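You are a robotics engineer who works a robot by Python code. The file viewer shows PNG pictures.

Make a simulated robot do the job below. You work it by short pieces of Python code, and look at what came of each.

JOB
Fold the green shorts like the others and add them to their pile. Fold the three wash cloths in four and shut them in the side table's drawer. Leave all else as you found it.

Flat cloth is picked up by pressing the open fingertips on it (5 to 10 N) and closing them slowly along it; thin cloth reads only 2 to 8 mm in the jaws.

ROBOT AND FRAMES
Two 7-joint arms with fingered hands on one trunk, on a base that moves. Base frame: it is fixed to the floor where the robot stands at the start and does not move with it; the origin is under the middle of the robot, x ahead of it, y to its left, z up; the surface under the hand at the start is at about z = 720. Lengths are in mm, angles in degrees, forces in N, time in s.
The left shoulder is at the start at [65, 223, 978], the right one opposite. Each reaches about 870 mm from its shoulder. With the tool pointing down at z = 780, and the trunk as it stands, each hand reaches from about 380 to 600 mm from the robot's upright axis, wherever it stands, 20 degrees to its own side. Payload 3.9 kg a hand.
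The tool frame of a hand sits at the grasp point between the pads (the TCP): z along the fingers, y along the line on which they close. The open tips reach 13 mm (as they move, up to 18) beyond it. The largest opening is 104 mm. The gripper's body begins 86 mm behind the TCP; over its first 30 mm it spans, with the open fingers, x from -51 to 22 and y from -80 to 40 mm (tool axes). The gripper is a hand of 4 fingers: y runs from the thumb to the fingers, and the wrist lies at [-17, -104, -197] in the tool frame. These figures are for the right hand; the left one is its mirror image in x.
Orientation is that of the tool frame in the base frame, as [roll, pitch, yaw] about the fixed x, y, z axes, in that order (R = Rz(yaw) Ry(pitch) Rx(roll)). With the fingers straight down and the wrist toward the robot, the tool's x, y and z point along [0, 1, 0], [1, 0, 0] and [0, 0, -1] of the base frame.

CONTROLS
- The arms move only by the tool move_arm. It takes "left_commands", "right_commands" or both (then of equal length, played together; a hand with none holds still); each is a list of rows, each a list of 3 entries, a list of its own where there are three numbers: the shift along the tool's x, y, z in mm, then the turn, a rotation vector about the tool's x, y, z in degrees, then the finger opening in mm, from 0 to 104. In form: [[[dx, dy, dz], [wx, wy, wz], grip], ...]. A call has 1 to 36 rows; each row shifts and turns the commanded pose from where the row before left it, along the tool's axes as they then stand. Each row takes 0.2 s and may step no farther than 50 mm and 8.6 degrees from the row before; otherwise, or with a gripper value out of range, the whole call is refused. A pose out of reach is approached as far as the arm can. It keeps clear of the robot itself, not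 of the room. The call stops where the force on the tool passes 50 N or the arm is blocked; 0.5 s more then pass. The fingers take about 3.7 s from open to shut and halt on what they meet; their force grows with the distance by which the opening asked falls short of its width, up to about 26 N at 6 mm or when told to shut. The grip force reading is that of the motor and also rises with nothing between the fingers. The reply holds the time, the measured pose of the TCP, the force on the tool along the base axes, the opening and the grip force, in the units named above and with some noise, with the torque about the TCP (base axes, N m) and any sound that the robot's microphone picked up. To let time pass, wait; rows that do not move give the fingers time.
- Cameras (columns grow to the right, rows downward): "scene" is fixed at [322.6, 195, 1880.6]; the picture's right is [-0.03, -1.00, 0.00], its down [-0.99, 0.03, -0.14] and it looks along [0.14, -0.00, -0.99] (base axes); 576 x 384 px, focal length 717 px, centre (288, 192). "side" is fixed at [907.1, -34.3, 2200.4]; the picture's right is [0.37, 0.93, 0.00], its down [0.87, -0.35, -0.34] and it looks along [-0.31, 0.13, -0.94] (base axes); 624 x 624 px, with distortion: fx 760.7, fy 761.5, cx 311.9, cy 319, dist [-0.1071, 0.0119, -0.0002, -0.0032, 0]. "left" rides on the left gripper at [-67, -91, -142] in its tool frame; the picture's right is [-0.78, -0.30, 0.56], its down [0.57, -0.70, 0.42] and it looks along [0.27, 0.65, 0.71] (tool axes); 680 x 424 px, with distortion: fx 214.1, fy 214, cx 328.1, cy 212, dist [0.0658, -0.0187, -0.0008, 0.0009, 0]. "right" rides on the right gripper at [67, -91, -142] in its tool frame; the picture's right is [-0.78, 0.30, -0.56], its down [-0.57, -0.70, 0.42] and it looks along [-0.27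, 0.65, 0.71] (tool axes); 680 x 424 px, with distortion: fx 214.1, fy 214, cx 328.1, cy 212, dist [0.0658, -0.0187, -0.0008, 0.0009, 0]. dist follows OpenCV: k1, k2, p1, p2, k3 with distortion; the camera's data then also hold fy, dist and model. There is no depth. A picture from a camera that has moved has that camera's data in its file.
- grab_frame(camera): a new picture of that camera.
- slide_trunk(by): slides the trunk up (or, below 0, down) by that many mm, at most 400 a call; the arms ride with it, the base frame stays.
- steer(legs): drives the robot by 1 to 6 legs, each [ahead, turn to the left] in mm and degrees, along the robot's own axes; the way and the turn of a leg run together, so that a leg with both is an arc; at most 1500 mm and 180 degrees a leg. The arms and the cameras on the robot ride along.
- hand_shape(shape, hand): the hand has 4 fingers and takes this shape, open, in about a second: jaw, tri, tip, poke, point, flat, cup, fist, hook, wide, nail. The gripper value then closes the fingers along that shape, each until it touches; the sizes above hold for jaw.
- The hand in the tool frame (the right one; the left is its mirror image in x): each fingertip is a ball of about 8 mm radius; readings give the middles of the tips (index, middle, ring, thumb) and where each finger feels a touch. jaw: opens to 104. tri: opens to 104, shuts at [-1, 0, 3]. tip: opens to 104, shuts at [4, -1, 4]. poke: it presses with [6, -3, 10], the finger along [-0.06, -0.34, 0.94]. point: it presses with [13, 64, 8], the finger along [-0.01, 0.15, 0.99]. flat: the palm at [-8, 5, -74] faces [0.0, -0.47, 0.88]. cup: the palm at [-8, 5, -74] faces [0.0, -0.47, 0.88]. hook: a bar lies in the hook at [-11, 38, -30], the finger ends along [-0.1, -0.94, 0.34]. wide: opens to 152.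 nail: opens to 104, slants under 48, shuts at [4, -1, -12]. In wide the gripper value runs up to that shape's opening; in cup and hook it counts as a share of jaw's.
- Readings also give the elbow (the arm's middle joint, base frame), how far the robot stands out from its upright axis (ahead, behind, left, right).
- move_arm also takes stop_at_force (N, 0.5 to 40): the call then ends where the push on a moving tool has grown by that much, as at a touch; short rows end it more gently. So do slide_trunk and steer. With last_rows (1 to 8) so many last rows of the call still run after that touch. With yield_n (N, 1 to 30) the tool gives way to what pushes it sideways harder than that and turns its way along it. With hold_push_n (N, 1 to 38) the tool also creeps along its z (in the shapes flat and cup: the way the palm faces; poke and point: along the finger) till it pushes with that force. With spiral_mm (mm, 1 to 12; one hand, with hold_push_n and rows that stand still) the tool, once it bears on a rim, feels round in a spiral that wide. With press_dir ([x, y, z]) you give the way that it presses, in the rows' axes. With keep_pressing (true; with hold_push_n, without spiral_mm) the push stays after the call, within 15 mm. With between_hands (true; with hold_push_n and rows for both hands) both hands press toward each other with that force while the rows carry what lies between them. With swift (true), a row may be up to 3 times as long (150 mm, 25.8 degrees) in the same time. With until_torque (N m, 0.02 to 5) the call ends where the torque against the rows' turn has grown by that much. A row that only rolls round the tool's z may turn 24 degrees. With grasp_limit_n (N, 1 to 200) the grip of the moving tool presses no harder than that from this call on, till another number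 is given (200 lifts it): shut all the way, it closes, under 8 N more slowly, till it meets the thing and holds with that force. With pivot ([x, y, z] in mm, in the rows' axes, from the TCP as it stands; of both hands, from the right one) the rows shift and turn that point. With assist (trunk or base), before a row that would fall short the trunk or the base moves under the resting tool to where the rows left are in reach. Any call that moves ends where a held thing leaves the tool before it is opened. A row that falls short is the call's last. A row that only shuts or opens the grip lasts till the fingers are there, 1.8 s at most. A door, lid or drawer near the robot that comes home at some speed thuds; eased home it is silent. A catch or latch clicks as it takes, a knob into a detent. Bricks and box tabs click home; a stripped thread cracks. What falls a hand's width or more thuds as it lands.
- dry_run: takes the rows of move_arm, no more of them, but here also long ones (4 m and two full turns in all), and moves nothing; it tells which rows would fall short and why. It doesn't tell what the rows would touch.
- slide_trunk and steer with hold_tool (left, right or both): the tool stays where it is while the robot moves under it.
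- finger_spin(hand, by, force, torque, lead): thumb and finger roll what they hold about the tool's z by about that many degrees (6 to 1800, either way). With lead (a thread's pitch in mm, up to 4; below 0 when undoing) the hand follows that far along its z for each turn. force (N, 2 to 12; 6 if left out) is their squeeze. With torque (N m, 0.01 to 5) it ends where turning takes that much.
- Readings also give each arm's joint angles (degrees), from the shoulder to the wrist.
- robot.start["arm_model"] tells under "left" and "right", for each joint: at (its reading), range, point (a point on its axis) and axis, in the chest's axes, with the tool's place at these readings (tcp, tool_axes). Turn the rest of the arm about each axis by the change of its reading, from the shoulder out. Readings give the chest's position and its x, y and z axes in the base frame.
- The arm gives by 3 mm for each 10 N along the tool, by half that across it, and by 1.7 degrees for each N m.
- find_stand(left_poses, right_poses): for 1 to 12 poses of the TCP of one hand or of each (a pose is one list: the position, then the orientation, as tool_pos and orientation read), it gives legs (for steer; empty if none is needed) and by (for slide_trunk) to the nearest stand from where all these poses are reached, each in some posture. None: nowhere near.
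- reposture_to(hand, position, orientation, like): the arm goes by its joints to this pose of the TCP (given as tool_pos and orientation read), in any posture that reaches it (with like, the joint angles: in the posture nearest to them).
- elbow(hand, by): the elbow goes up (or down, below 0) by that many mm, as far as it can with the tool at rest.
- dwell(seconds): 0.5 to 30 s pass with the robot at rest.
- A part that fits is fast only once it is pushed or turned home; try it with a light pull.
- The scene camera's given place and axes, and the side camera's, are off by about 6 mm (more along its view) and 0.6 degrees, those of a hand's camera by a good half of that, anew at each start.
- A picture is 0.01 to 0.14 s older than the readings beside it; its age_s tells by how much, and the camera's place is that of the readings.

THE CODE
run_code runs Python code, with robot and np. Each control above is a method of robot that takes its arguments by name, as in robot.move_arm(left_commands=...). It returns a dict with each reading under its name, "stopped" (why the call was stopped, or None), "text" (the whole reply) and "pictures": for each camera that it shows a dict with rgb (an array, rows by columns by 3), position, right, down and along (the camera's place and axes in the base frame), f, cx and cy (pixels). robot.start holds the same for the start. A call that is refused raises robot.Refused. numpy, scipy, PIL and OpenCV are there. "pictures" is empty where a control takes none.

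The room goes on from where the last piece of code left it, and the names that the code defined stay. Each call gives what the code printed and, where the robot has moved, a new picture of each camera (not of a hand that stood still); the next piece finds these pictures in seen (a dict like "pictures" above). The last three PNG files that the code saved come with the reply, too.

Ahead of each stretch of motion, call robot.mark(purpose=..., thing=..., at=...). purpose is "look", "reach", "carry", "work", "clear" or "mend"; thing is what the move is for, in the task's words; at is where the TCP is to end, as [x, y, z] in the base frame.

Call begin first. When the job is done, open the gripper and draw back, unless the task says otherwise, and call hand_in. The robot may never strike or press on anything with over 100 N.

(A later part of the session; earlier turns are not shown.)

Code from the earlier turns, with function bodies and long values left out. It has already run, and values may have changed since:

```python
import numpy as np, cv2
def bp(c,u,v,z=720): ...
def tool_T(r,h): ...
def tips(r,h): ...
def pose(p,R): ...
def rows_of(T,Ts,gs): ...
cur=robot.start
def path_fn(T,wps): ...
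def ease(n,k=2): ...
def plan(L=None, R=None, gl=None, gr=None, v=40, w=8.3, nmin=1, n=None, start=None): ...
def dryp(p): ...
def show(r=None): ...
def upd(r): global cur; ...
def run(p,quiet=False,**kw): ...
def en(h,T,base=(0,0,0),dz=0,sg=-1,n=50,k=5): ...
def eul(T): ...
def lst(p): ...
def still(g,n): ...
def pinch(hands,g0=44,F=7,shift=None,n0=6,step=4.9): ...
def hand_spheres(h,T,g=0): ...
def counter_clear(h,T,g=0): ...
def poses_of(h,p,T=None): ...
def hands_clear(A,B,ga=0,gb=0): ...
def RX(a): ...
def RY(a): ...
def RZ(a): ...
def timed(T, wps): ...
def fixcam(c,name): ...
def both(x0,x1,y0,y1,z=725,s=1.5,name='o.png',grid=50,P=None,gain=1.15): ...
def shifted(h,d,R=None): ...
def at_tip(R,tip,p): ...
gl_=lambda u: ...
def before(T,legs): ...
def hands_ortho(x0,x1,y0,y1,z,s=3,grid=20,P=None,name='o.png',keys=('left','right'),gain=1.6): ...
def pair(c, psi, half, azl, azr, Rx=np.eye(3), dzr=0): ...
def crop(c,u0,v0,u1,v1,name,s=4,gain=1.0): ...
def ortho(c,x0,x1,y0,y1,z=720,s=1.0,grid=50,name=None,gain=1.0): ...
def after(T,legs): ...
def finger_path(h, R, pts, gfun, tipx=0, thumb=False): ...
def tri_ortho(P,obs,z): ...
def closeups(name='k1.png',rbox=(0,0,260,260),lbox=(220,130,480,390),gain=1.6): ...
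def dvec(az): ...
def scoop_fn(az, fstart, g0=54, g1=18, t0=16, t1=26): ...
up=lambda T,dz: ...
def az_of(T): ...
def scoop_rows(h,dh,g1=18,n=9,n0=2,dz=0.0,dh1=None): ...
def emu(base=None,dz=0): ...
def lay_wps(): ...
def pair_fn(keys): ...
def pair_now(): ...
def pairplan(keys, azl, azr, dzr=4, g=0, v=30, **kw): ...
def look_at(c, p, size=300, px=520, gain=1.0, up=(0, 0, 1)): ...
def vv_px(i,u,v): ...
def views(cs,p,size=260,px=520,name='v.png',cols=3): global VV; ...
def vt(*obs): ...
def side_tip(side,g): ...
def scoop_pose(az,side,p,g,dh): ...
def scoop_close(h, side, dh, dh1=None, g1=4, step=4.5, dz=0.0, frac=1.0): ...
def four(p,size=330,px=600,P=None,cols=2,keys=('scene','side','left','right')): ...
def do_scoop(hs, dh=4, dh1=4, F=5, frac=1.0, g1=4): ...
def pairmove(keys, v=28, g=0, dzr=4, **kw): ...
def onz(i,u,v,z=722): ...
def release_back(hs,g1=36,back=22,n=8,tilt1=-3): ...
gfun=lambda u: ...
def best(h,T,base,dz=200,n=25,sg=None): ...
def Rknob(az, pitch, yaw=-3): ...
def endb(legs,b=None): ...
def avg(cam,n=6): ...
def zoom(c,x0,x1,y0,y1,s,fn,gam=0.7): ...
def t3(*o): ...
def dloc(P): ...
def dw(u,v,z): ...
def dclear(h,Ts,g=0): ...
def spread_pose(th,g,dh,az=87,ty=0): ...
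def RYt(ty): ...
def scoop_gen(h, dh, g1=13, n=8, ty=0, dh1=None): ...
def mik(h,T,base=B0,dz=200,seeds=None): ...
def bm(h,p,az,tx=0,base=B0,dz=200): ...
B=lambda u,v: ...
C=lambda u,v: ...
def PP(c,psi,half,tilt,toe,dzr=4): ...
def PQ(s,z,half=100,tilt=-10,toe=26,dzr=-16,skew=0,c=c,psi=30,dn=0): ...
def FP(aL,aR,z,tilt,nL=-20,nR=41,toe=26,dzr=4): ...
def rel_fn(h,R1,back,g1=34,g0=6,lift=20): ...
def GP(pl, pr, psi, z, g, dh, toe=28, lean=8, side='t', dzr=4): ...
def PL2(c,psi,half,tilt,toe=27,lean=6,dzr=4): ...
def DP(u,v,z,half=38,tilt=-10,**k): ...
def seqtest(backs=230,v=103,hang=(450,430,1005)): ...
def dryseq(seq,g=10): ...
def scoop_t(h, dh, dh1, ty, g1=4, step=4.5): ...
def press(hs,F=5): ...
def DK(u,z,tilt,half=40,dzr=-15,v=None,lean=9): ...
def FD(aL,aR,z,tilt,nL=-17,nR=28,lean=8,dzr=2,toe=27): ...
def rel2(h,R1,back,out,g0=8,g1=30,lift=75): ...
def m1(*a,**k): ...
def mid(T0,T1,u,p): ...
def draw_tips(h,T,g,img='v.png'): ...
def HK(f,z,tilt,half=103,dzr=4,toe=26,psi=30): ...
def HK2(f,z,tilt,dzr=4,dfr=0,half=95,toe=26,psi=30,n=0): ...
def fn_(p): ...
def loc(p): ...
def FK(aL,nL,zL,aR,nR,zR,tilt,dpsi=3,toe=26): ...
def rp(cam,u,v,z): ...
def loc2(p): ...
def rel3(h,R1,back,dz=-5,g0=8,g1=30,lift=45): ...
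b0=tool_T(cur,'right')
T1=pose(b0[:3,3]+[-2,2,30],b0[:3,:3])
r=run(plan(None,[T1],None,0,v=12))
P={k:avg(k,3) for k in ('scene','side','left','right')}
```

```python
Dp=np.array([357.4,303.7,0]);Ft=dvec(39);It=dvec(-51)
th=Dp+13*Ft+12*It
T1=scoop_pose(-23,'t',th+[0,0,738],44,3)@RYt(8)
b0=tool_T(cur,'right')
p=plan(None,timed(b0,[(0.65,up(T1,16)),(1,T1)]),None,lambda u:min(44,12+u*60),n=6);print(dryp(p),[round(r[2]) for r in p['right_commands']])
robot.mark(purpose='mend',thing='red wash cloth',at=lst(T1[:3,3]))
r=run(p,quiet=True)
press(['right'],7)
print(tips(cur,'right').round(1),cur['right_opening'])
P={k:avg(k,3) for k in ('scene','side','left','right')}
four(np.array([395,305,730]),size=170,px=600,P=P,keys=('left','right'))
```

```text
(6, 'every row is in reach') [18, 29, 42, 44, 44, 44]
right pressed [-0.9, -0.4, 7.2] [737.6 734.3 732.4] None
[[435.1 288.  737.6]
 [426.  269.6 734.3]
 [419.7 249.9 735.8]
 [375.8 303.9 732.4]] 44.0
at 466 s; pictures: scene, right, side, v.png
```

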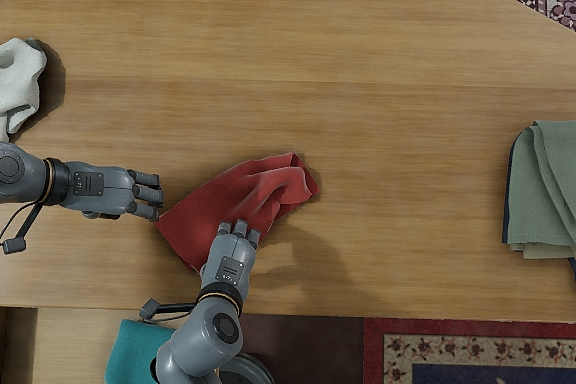

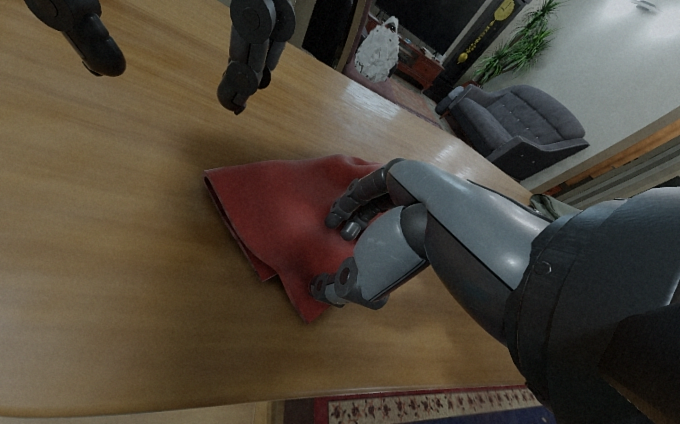

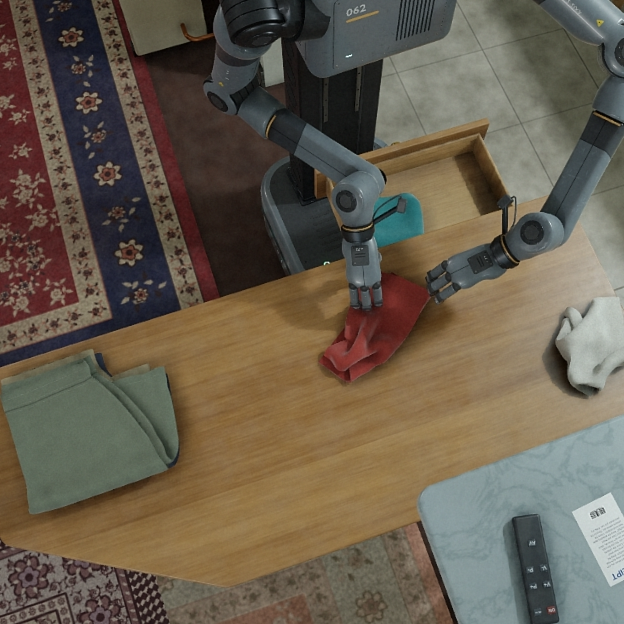

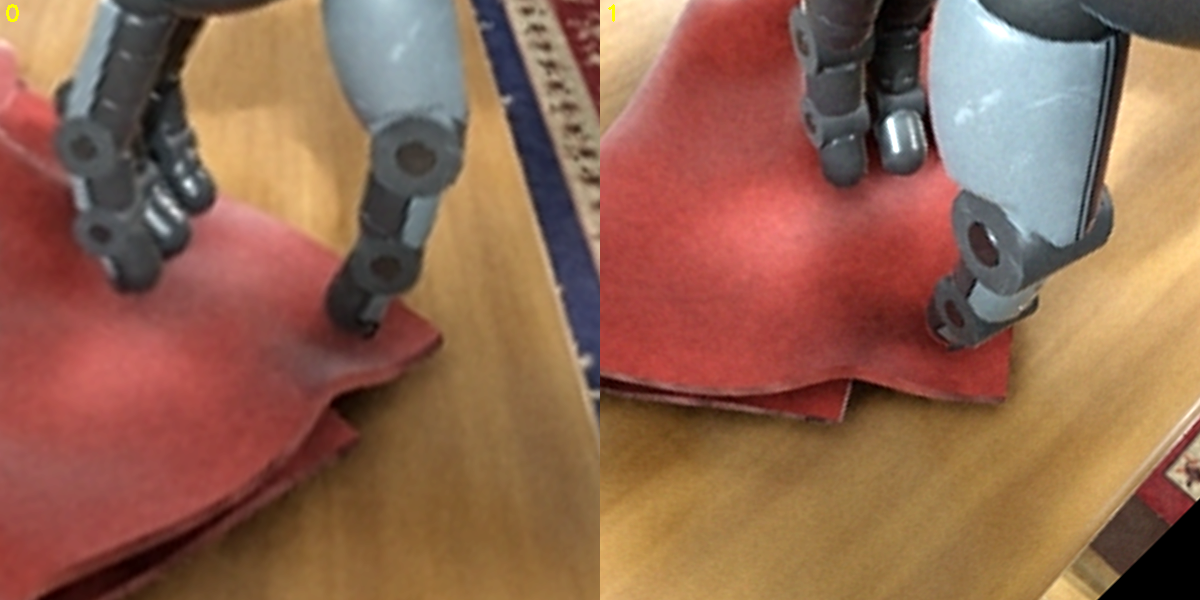

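```python
Dn=onz(1,1006,400,723);LLn=onz(1,842,421,721);print(Dn,LLn)
T=tool_T(cur,'right');Pf=T[:3,3]+T[:3,:3]@side_tip('f',44);print(Pf,(Pf-Dn)@Ft,(Pf-Dn)@It)
r=run({'right_commands':scoop_t('right',1.5,0.3,8)},hold_push_n=7)
P={k:avg(k,3) for k in ('scene','side','left','right')}
four(np.array([410,300,735]),size=190,px=600,P=P,keys=('left','right'))
print(tips(cur,'right').round(),cur['right_fingertips'])
```

```text
[355.4 305.2 723. ] [383.7 339.4 721. ]
[431.9 279.7 736.2] 43.430092783305184 67.93033080175474
t 468.9 stopped None base [-25.8, 435.1, -0.3] chest z 1204.9
l [468.2, 426.1, 803.7] az -88 z [-0.09, -0.18, -0.98] F [-0.2, 0.1, 0.3] open 42.6 gf 0.0 q [67, 46, -102, 81, -25, 32, 89] el [306, 797, 1147]
r [423.0, 284.3, 736.3] az -23 z [0.13, 0.09, -0.99] F [-0.8, -0.4, 6.5] open 4.6 gf 25.7 q [-18, 12, -33, 109, -32, -59, 65] el [-26, 170, 925]
   left_mean force : [-0.2, 0.1, 0.23]
   right_mean force : [-0.96, -0.34, 6.52]
   right joints allow a turn about the tool's z of : [30.0, -90.0]
[[432. 288. 737.]
 [424. 272. 733.]
 [415. 256. 734.]
 [423. 284. 738.]] [[7.3, 7.1, 1.2], [-11.0, 5.1, 2.1], [-29.5, 3.8, -1.2], [0.1, 0.1, -1.4]]
at 469 s; pictures: scene, right, side, v.png
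```

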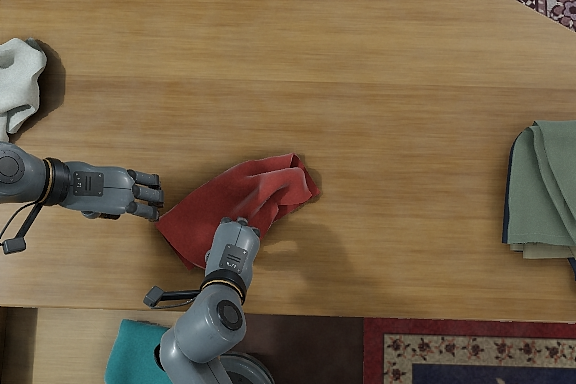

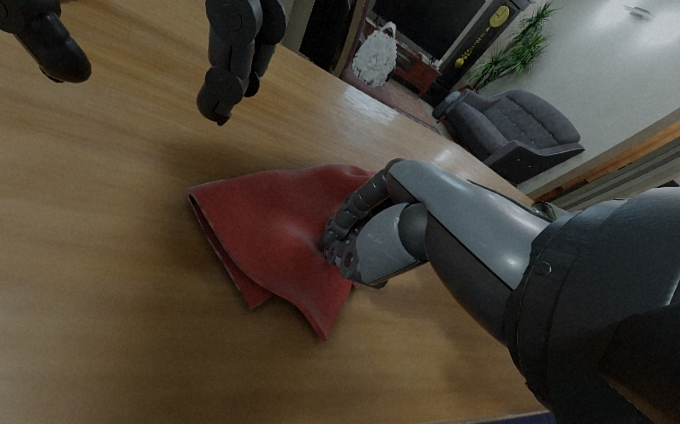

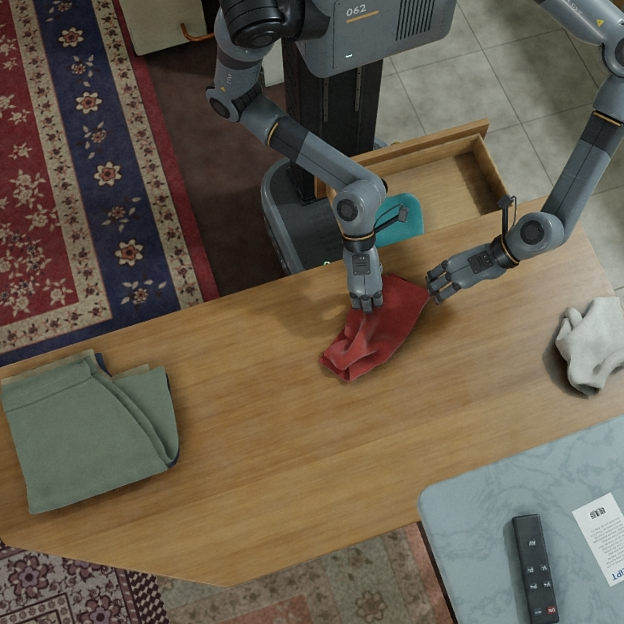

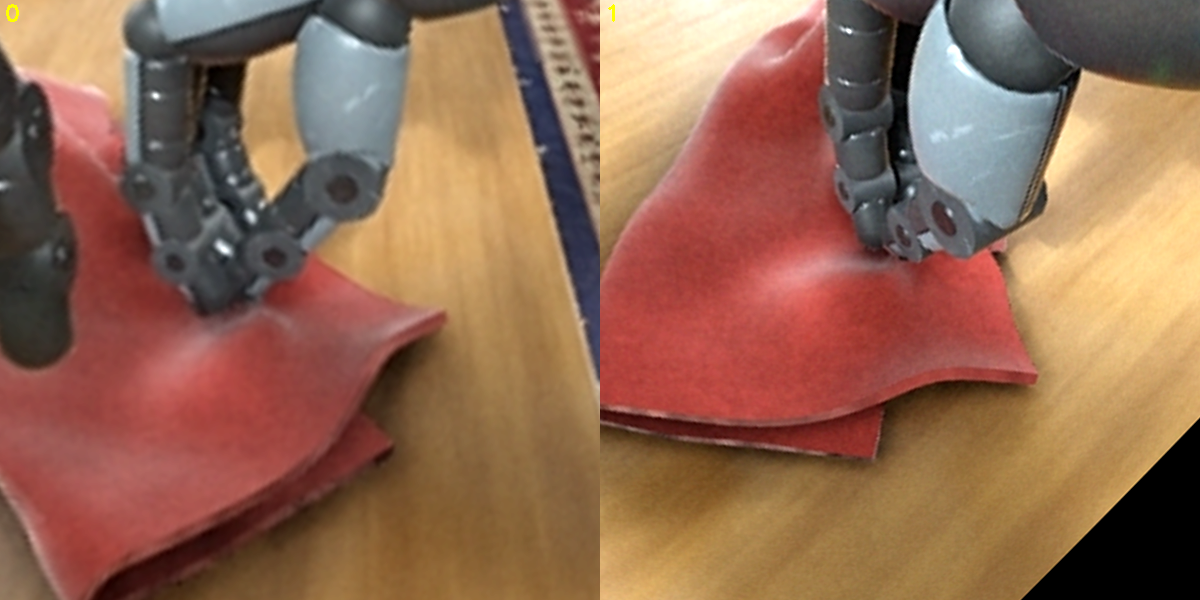

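```python
print([k for k in r.keys()])
print(r['text'])
Pl=dict(P['left']);Pl['position']=np.array(Pl['position'])+[1.5,-11,2]
views([Pl,P['right']],np.array([385,325,728]),size=130,px=800,cols=2)
```

```text
['stopped', 'text', 'time_s', 'left_tool_pos', 'left_orientation', 'left_wrist_force', 'left_mean force', 'left_torque', 'left_opening', 'left_grip_force', 'left_shape', 'left_fingertips', 'left_joint angles', 'left_elbow', 'right_tool_pos', 'right_orientation', 'right_wrist_force', 'right_mean force', 'right_torque', 'right_opening', 'right_grip_force', 'right_shape', 'right_fingertips', 'right_joint angles', 'right_elbow', "right joints allow a turn about the tool's z of", 'trunk travel left (down, up)', 'robot x, y, heading', 'stands out', 'chest position', 'chest axes', 'pictures']
time_s: 468.9
left_tool_pos: [468.2, 426.1, 803.7]
left_orientation: [169.6, 5.6, 1.2]
left_wrist_force: [-0.2, 0.1, 0.3]
left_mean force: [-0.2, 0.1, 0.23]
left_torque: [0.01, -0.04, 0.03]
left_opening: 42.6
left_grip_force: 0.0
left_shape: jaw
left_fingertips: [[-9.7, 30.0, 4.3], [11.0, 30.3, 3.1], [32.1, 29.9, 0.8], [0.0, -31.5, 2.9]]
left_joint angles: [67.3, 46.4, -101.9, 80.9, -25.2, 32.0, 88.6]
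left_elbow: [306.1, 797.0, 1147.0]
right_tool_pos: [423.0, 284.3, 736.3]
right_orientation: [174.9, -7.9, 67.8]
right_wrist_force: [-0.8, -0.4, 6.5]
right_mean force: [-0.96, -0.34, 6.52]
right_torque: [-0.08, -0.01, 0.04]
right_opening: 4.6
right_grip_force: 25.7
right_shape: jaw
right_fingertips: [[7.3, 7.1, 1.2], [-11.0, 5.1, 2.1], [-29.5, 3.8, -1.2], [0.1, 0.1, -1.4]]
right_joint angles: [-17.7, 12.1, -33.3, 109.3, -32.0, -59.2, 64.9]
right_elbow: [-26.0, 170.0, 925.1]
right joints allow a turn about the tool's z of: [30.0, -90.0]
trunk travel left (down, up): [-657.0, 283.0]
robot x, y, heading: [-25.8, 435.1, -0.3]
stands out: [560.0, 240.0, 440.0, 330.0]
chest position: [-27.3, 430.7, 1204.9]
chest axes: [[1.0, -0.0012, 0.0007], [0.0012, 1.0, 0.0037], [-0.0007, -0.0037, 1.0]]
at 469 s; pictures: v.png
```

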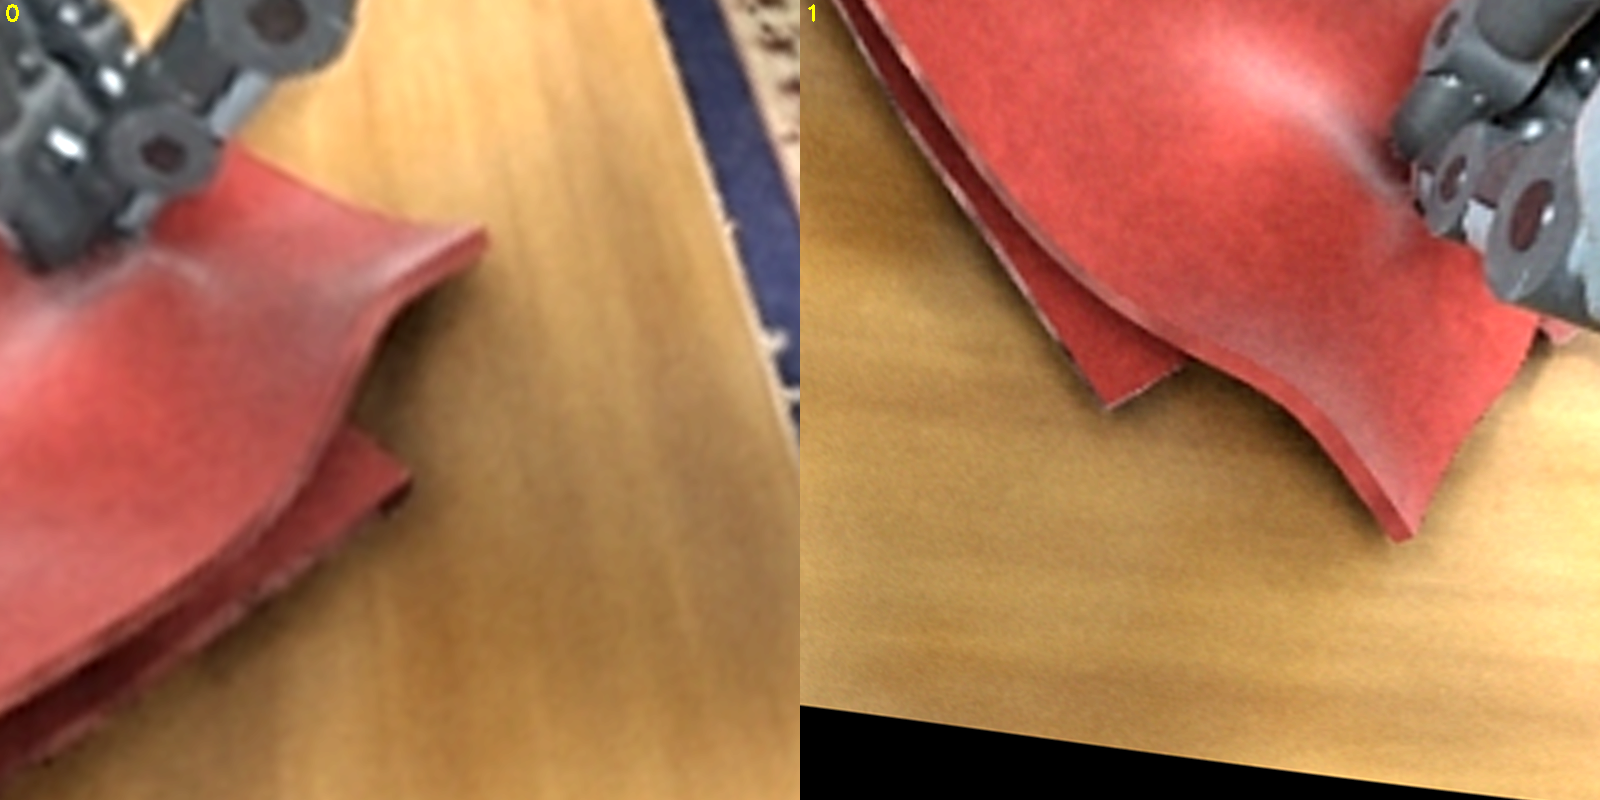

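```python
print('D bottom',vt((0,486,250),(1,1396,543)),'top',vt((0,484,228),(1,1416,535)))
print('LL bottom',vt((0,410,495),(1,1108,410)),'top',vt((0,408,472),(1,1112,404)))
print('arch under',vt((0,395,322),(1,1290,408)),vt((0,365,370),(1,1235,380)),vt((0,440,280),(1,1345,478)))
print('top edge',vt((0,380,213),(1,1490,400)),vt((0,250,152),(1,1535,335)))
```

```text
D bottom (array([363.9, 289.9, 727.2]), array([1.1, 1.1])) top (array([364.5, 288.6, 731.4]), array([0.7, 0.7]))
LL bottom (array([384.8, 338.2, 719.3]), array([0.4, 0.4])) top (array([384.8, 338.5, 724.8]), array([0.8, 0.8]))
arch under (array([383.8, 310.9, 732.1]), array([0.1, 0.1])) (array([389.3, 318.8, 728.8]), array([0.8, 0.8])) (array([373.8, 300.3, 730.3]), array([1., 1.]))
top edge (array([384.8, 276.3, 730.8]), array([3.8, 3.8])) (array([403. , 259.9, 729.2]), array([1.8, 1.8]))
at 469 s; pictures: none, as the robot has not moved
```

```python
T0=tool_T(cur,'right');f0=T0[:3,3]+T0[:3,:3]@np.array([0,6,2.0]);print(f0)
gs=[12,16.5,21,25.5,30,34.5,39,43.5,48,52,52,52];ds=[-1,-3,-5,-7,-9,-11,-12,-12,-11,-7,-1,4]
Ts=[]
for g,dd in zip(gs,ds):
    S=scoop_pose(-23,'t',(0,0,0),g,dd)@RYt(8)
    Ts.append(at_tip(S[:3,:3],side_tip('f',g),f0+[0,0,0.3]))
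p={'right_commands':rows_of(T0,Ts,gs)};print(dryp(p),[np.linalg.norm(q[1]).round(1) for q in p['right_commands']])
print((Ts[-1][:3,3]+Ts[-1][:3,:3]@side_tip('t',52)).round(1))
if 'every' in dryp(p)[1] and max(np.linalg.norm(q[1]) for q in p['right_commands'])<8.6:
    r=run(p);print(r['right_torque'],r.get('right_touch'),tips(cur,'right').round(1))
    P={k:avg(k,3) for k in ('scene','side','left','right')}
    Pl=dict(P['left']);Pl['position']=np.array(Pl['position'])+[1.5,-11,2]
    views([Pl,P['right']],np.array([390,310,728]),size=150,px=800,cols=2)
```

```text
[428.8 282.2 734.9]
(12, 'every row is in reach') [np.float64(4.1), np.float64(3.6), np.float64(2.7), np.float64(2.2), np.float64(1.8), np.float64(1.5), np.float64(0.2), np.float64(0.8), np.float64(1.6), np.float64(3.8), np.float64(5.0), np.float64(4.2)]
[365.3 308.9 731.1]
t 471.8 stopped None base [-25.8, 435.1, -0.3] chest z 1205.4
l [468.1, 426.1, 803.7] az -88 z [-0.09, -0.18, -0.98] F [-0.4, 0.4, 0.3] open 42.6 gf 0.1 q [67, 46, -102, 81, -25, 32, 88] el [306, 797, 1147]
r [397.7, 294.8, 735.7] az -23 z [0.13, 0.09, -0.99] F [2.2, -1.0, 5.9] open 43.8 gf 16.2 q [-21, 13, -36, 112, -35, -60, 68] el [-45, 166, 931]
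   right joints allow a turn about the tool's z of : [30.0, -100.0]
[-0.1, -0.26, 0.05] None [[427.4 292.9 735.1]
 [426.1 270.1 734.7]
 [417.3 252.4 733.2]
 [381.8 302.6 734.5]]
at 473 s; pictures: scene, right, side, v.png
```

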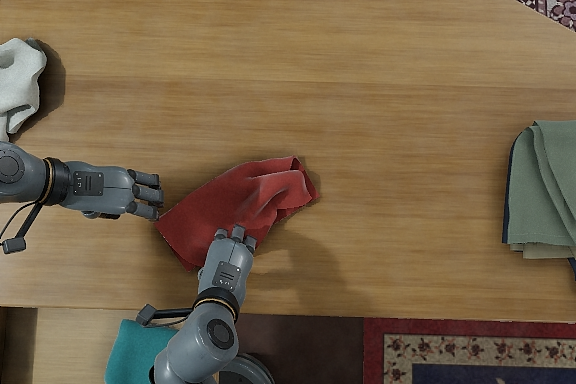

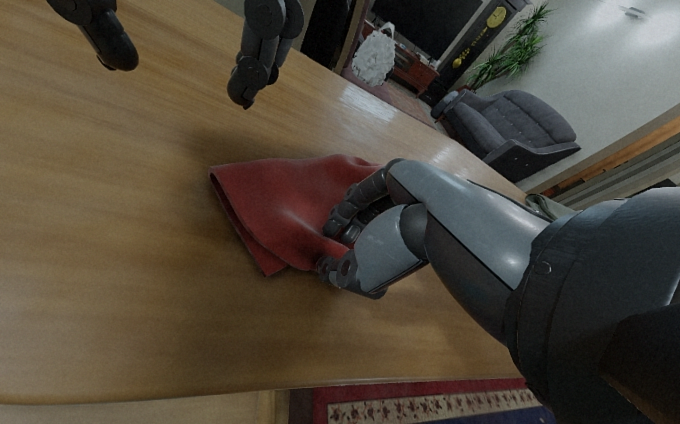

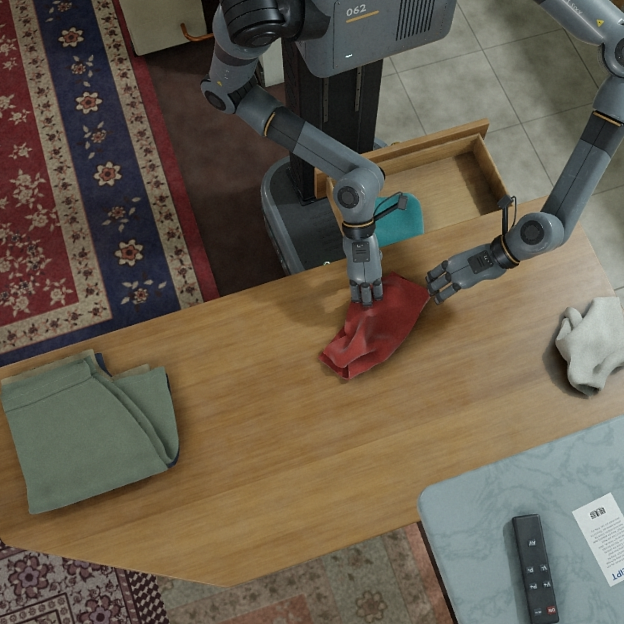

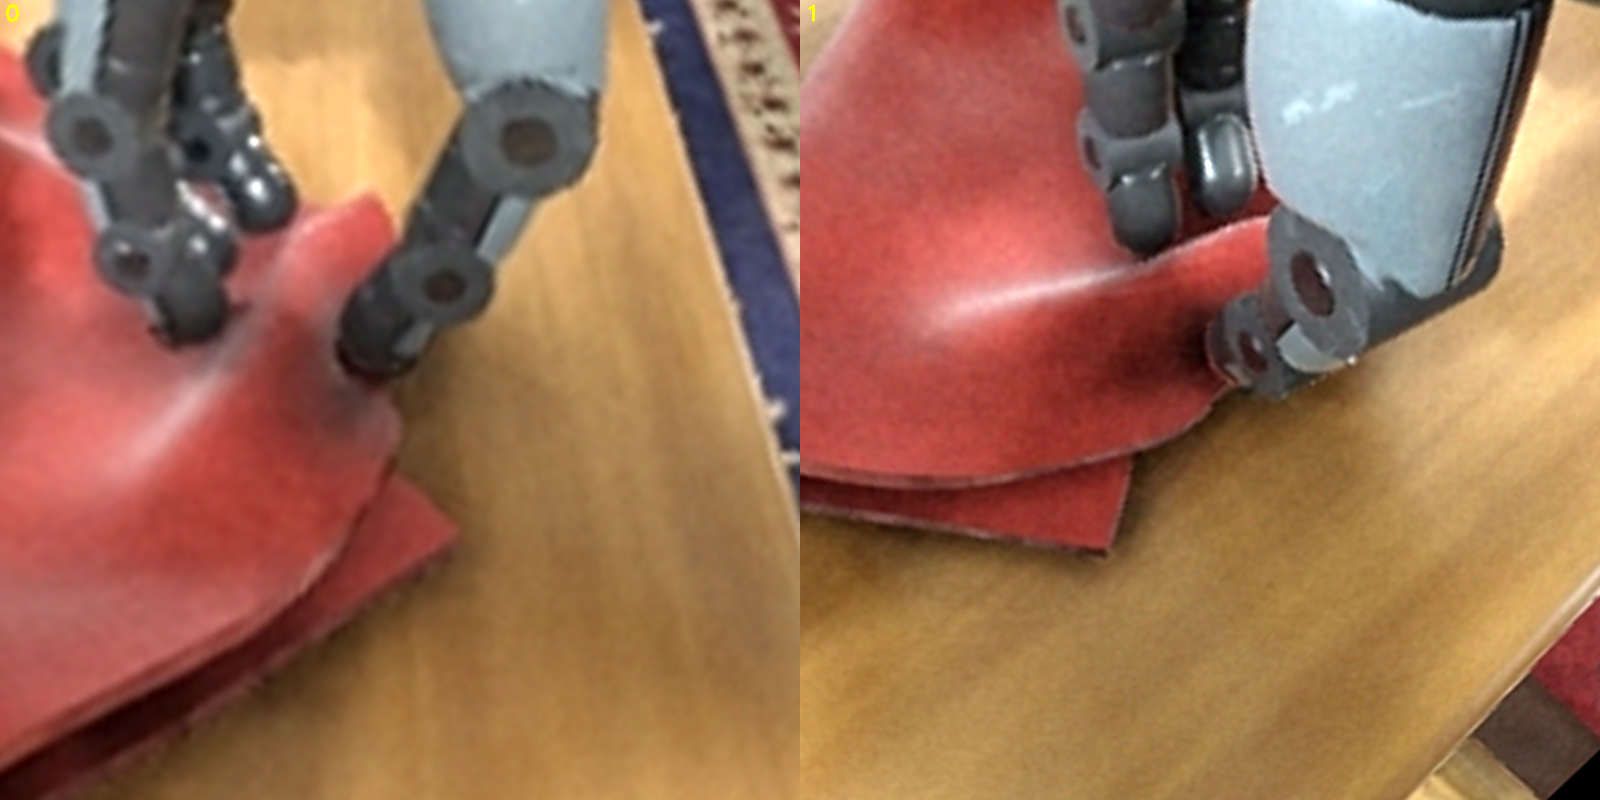

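```python
q=robot.grab_frame(camera='right')
print({k:q[k] for k in q if k.startswith('right')})
upd(q) if 'right_tool_pos' in q else None
print(tips(cur,'right').round(1))
print('ridge',vt((0,300,235),(1,1255,220)),vt((0,255,305),(1,1130,272)))
print('edge',vt((0,398,420),(1,1210,408)),'LL',vt((0,458,545),(1,1108,556)))
```

```text
{}
[[427.4 292.9 735.1]
 [426.1 270.1 734.7]
 [417.3 252.4 733.2]
 [381.8 302.6 734.5]]
ridge (array([405.7, 278.8, 743. ]), array([1.2, 1.2])) (array([414. , 304.1, 745. ]), array([3.2, 3.2]))
edge (array([390.4, 306.8, 720.3]), array([0.5, 0.5])) LL (array([382.4, 341.2, 720.7]), array([0.7, 0.7]))
at 473 s; pictures: none, as the robot has not moved
```

```python
r=robot.dwell(seconds=0.5);upd(r);show();print(r['right_torque'],r.get('right_touch'),r['right_fingertips'],tips(cur,'right').round(1))
```

```text
t 473.1 stopped None base [-25.8, 435.1, -0.3] chest z 1205.4
l [468.4, 426.1, 803.6] az -88 z [-0.09, -0.18, -0.98] F [-0.1, 0.3, 0.2] open 42.6 gf 0.0 q [67, 46, -102, 81, -25, 32, 88] el [306, 797, 1147]
r [398.7, 294.3, 736.5] az -23 z [0.14, 0.09, -0.99] F [2.9, -1.1, 7.9] open 29.6 gf 0.7 q [-21, 13, -36, 112, -36, -59, 68] el [-45, 166, 931]
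   left_mean force : [-0.15, 0.23, 0.25]
   right_mean force : [2.83, -1.19, 7.72]
[-0.12, -0.1, 0.04] None [[9.3, 20.7, 3.6], [-11.7, 26.3, 3.6], [-31.4, 19.1, 1.2], [0.6, -18.0, 1.8]] [[421.7 295.  736.1]
 [418.9 273.6 733.7]
 [404.5 258.2 732.7]
 [382.7 302.1 733.2]]
at 473 s; pictures: scene, side
```

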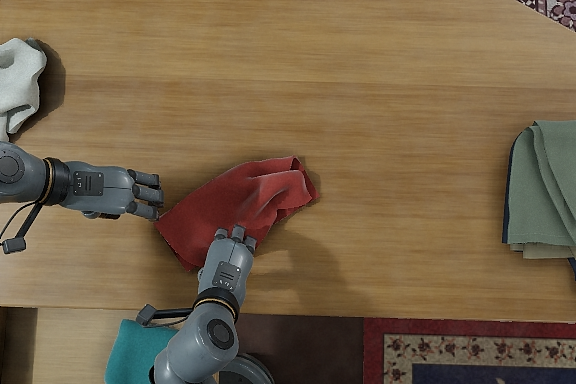

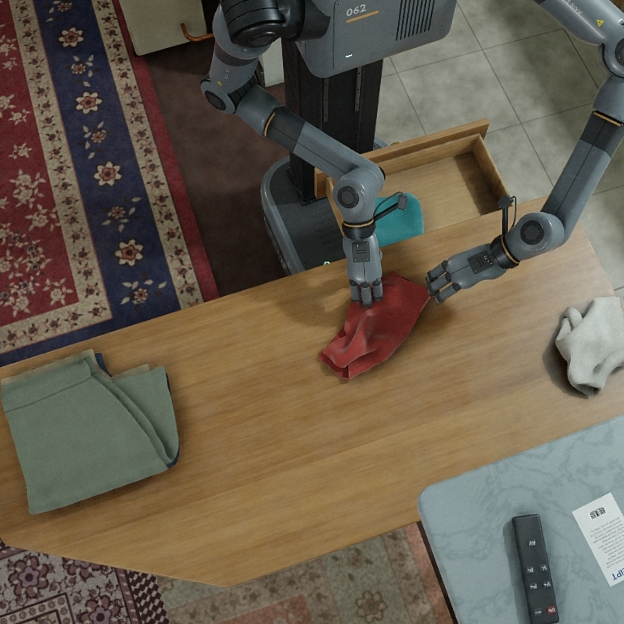

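```python
gs=[26,21.5,17,12.5,0,0,0,0]
r=run({'right_commands':[[[0,1.2 if i<5 else 0,0],[0,0,0],g] for i,g in enumerate(gs)]},hold_push_n=7)
print(r['right_torque'],r['right_fingertips'],tips(cur,'right').round(1))
P={k:avg(k,3) for k in ('scene','side','left','right')}
Pl=dict(P['left']);Pl['position']=np.array(Pl['position'])+[1.5,-11,2]
views([Pl,P['right']],np.array([400,305,732]),size=150,px=800,cols=2)
```

```text
t 475.0 stopped None base [-25.8, 435.1, -0.3] chest z 1205.4
l [468.2, 426.0, 803.6] az -88 z [-0.09, -0.18, -0.98] F [-0.3, 0.2, 0.3] open 42.6 gf 0.0 q [67, 46, -102, 81, -25, 32, 88] el [306, 797, 1147]
r [403.1, 292.2, 735.8] az -23 z [0.14, 0.09, -0.99] F [1.3, -1.4, 7.8] open 12.6 gf 26.4 q [-20, 13, -36, 111, -35, -60, 68] el [-41, 166, 930]
   left_mean force : [-0.14, 0.22, 0.27]
   right_mean force : [0.15, -1.26, 7.47]
   right joints allow a turn about the tool's z of : [30.0, -100.0]
[-0.06, -0.1, 0.06] [[8.2, 13.9, 4.4], [-10.7, 13.8, 1.3], [-29.6, 12.3, 0.5], [1.2, -2.2, -1.1]] [[419.5 294.7 733.8]
 [411.9 277.1 734.3]
 [403.2 260.3 732.3]
 [401.4 294.1 736.9]]
at 475 s; pictures: scene, right, side, v.png
```

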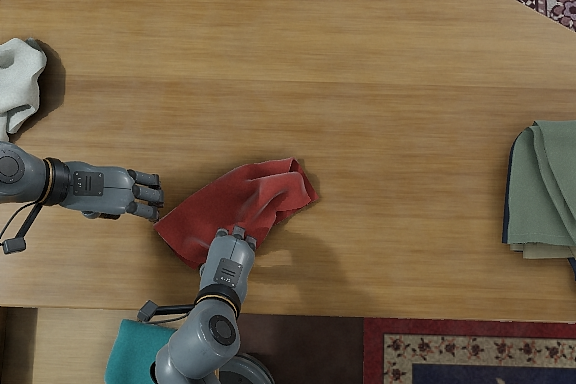

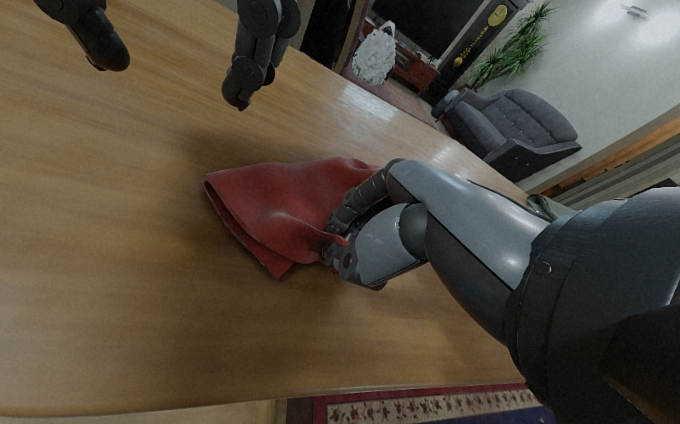

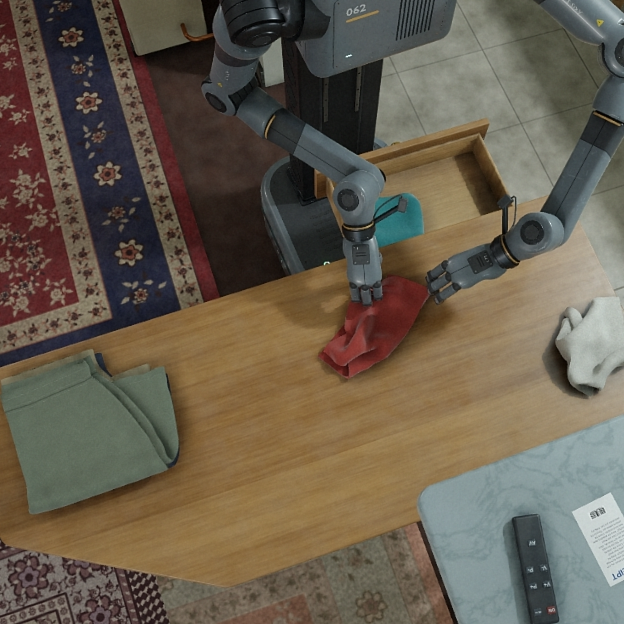

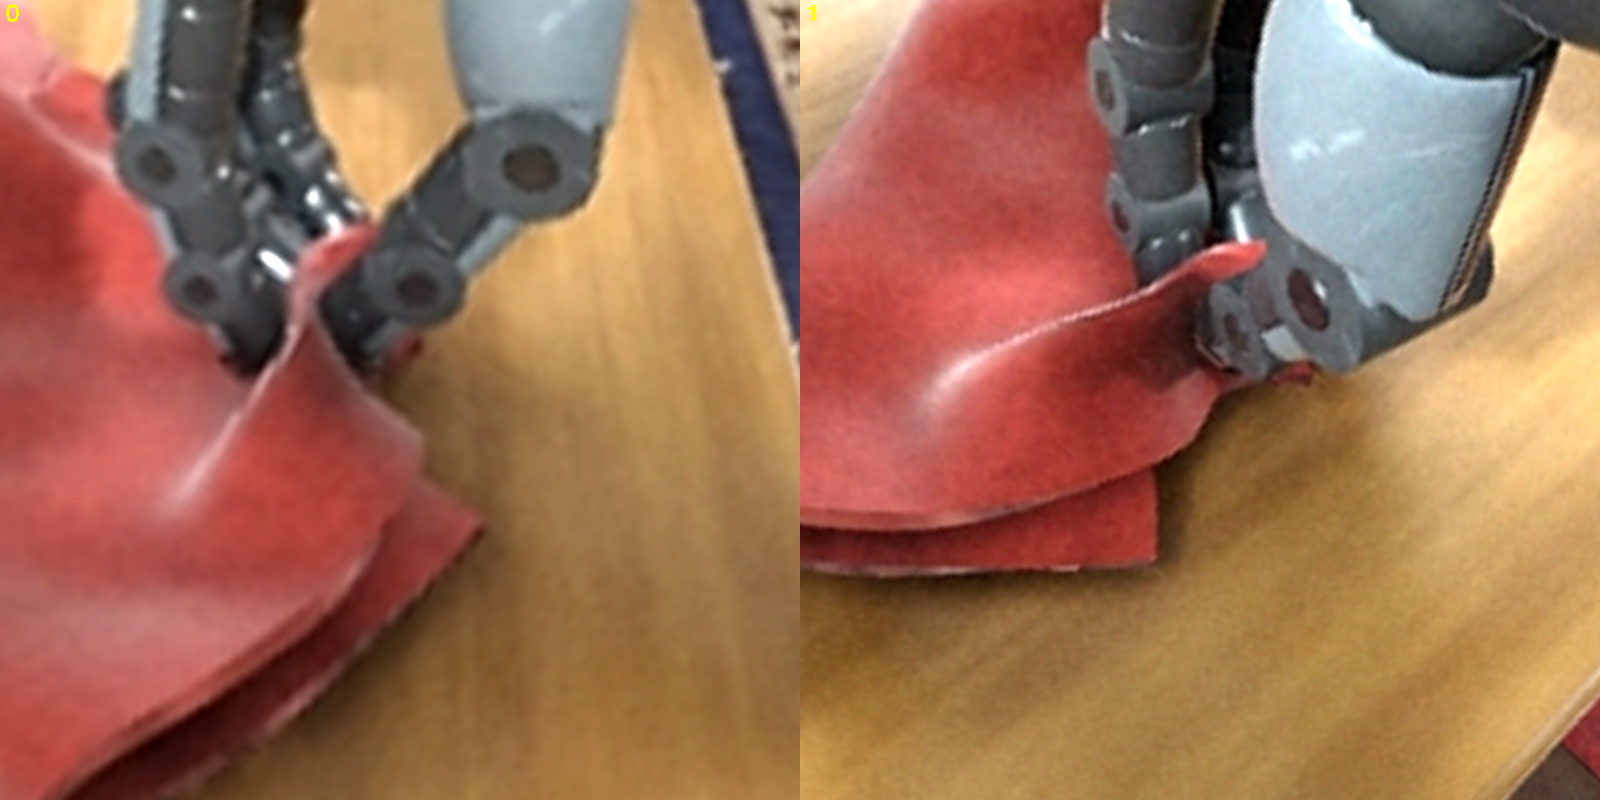

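```python
LLr=vt((0,483,530),(1,1157,563))[0];print(LLr,onz(1,1157,563,720))
e=onz(1,850,576,720);print(e,np.degrees(np.arctan2(e[1]-LLr[1],e[0]-LLr[0])))
print('D',vt((0,420,348),(1,1312,378)))
print('fold',bp(P['right'],208,190,720),bp(P['right'],204,178,735))
sc=fixcam(P['scene'],'scene');print('scene LR',bp(sc,317,198,722),'foldL',bp(sc,153,224,732),'foldR',bp(sc,295,158,735))
zoom(P['scene'],140,340,140,290,6,'a.png')
```

```text
[385.8 329.8 721.3] [385.7 329.9 720. ]
[422.4 371.  720. ] 48.403188092754675
D (array([394. , 278.8, 721.4]), array([0.8, 0.8]))
fold [454.8 390.3 720. ] [453.1 393.7 735. ]
scene LR [494.4 145.5 722. ] foldL [457.8 411.2 732. ] foldR [559.2 179.7 735. ]
at 475 s; pictures: a.png
```

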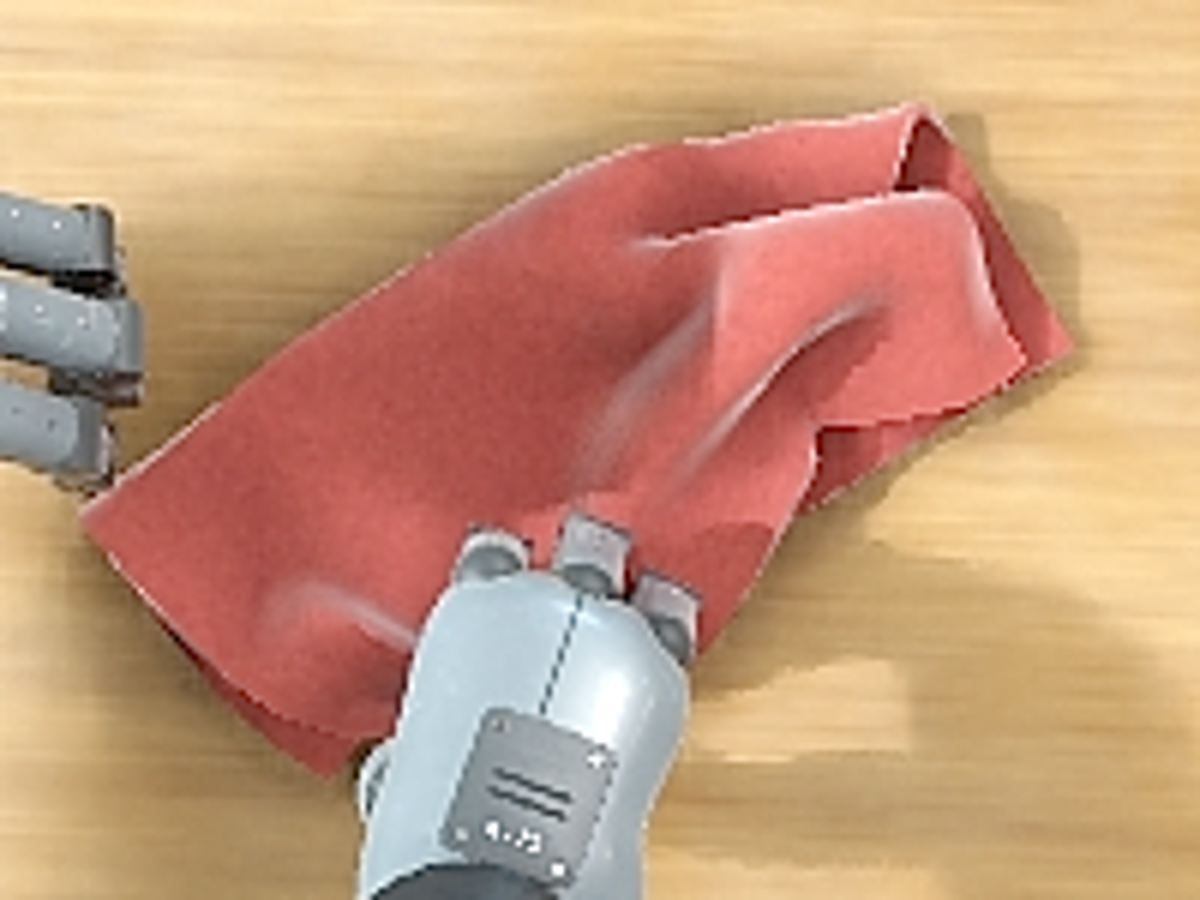

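```python
b0=tool_T(cur,'right')
T1=pose(b0[:3,3]+[6,16,45],RZ(-5)@b0[:3,:3])
robot.mark(purpose='mend',thing='red wash cloth',at=lst(T1[:3,3]))
r=run(plan(None,timed(b0,[(0.4,up(b0,18)),(1,T1)]),None,0,v=14))
P={k:avg(k,3) for k in ('scene','side','left','right')}
P['left']=dict(P['left']);P['left']['position']=np.array(P['left']['position'])+[1.5,-11,2]
four(np.array([440,300,745]),size=280,px=650,P=P);print(r['right_fingertips'])
```

```text
t 476.5 stopped None base [-25.8, 435.1, -0.3] chest z 1205.5
l [468.8, 426.0, 803.4] az -88 z [-0.09, -0.18, -0.98] F [-0.1, 0.0, 0.1] open 42.6 gf 0.0 q [67, 46, -102, 81, -25, 32, 88] el [306, 797, 1147]
r [409.1, 308.1, 776.9] az -28 z [0.13, 0.09, -0.99] F [0.5, 0.1, -0.8] open 11.4 gf 26.1 q [-16, 12, -39, 115, -36, -71, 70] el [-22, 173, 924]
   right joints allow a turn about the tool's z of : [30.0, -340.0]
[[8.2, 13.9, 4.4], [-10.7, 13.8, 1.3], [-30.5, 10.5, 0.1], [1.2, -2.2, -1.1]]
at 477 s; pictures: scene, right, side, v.png
```

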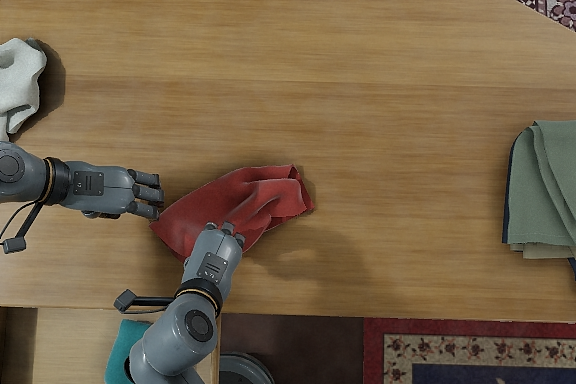

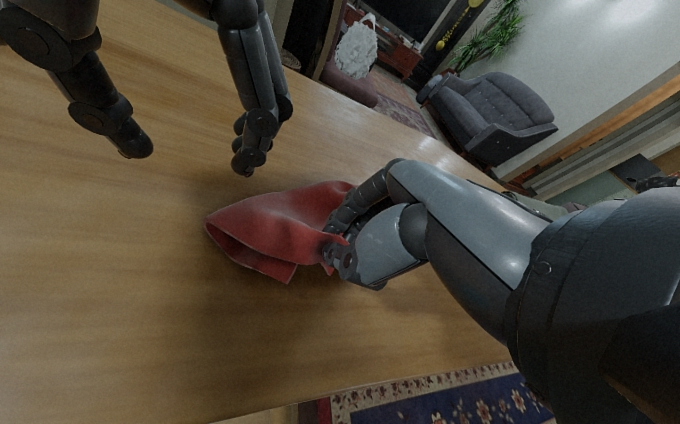

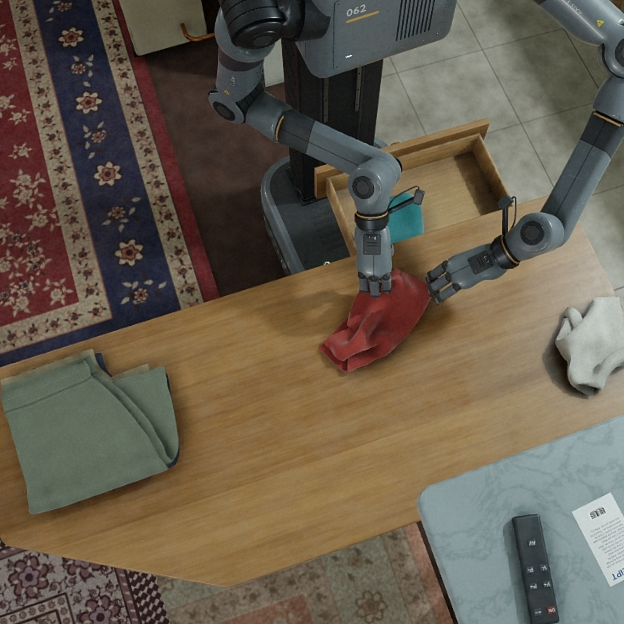

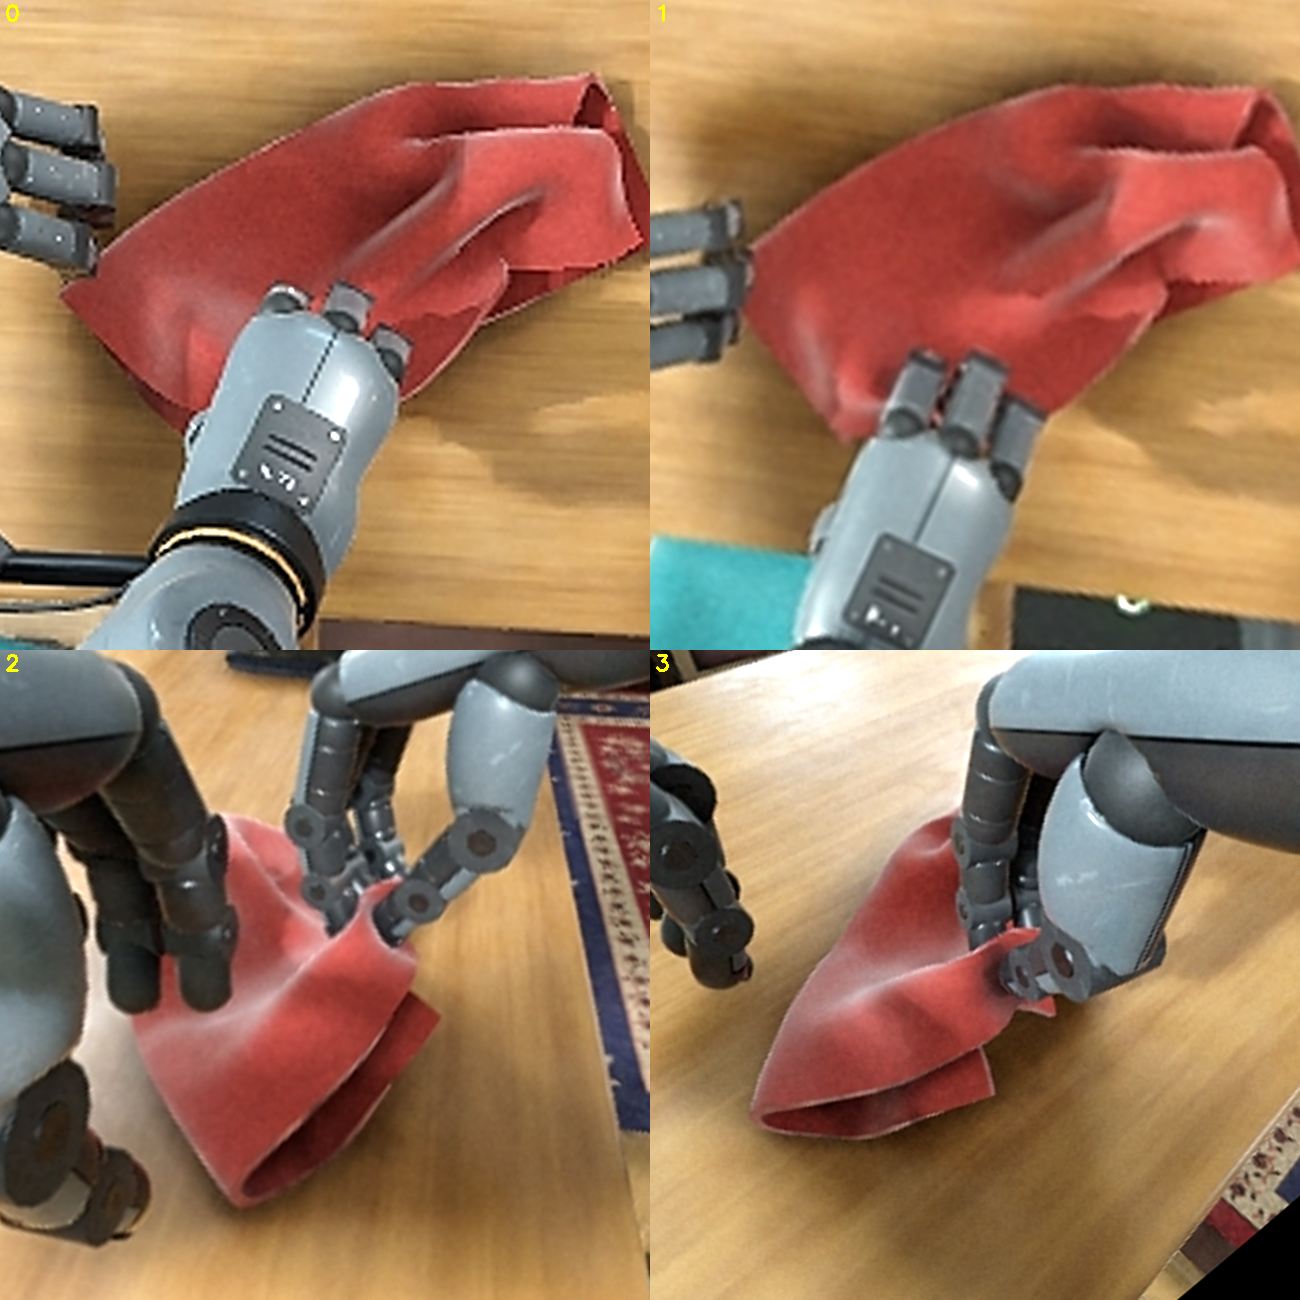

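```python
print('LL',vt((2,440,1015),(3,995,1095)))
print('fold',vt((2,243,1205),(3,753,1120)),vt((0,60,295),(3,753,1112)))
print('bottom mid',vt((2,345,1145),(3,870,1140)))
print('LL long edge',vt((2,410,990),(3,985,1047)))
print('D',onz(3,1055,1015,762))
```

```text
LL (array([391.8, 339.2, 761.4]), array([1.7, 1.7]))
fold (array([456.6, 402.6, 729.8]), array([1.6, 1.6])) (array([450.8, 407. , 751.8]), array([7.7, 7.7]))
bottom mid (array([423.2, 373.8, 725.7]), array([1.1, 1.1]))
LL long edge (array([404. , 331.2, 766.2]), array([0.7, 0.7]))
D [396.4 302.  762. ]
at 477 s; pictures: none, as the robot has not moved
```

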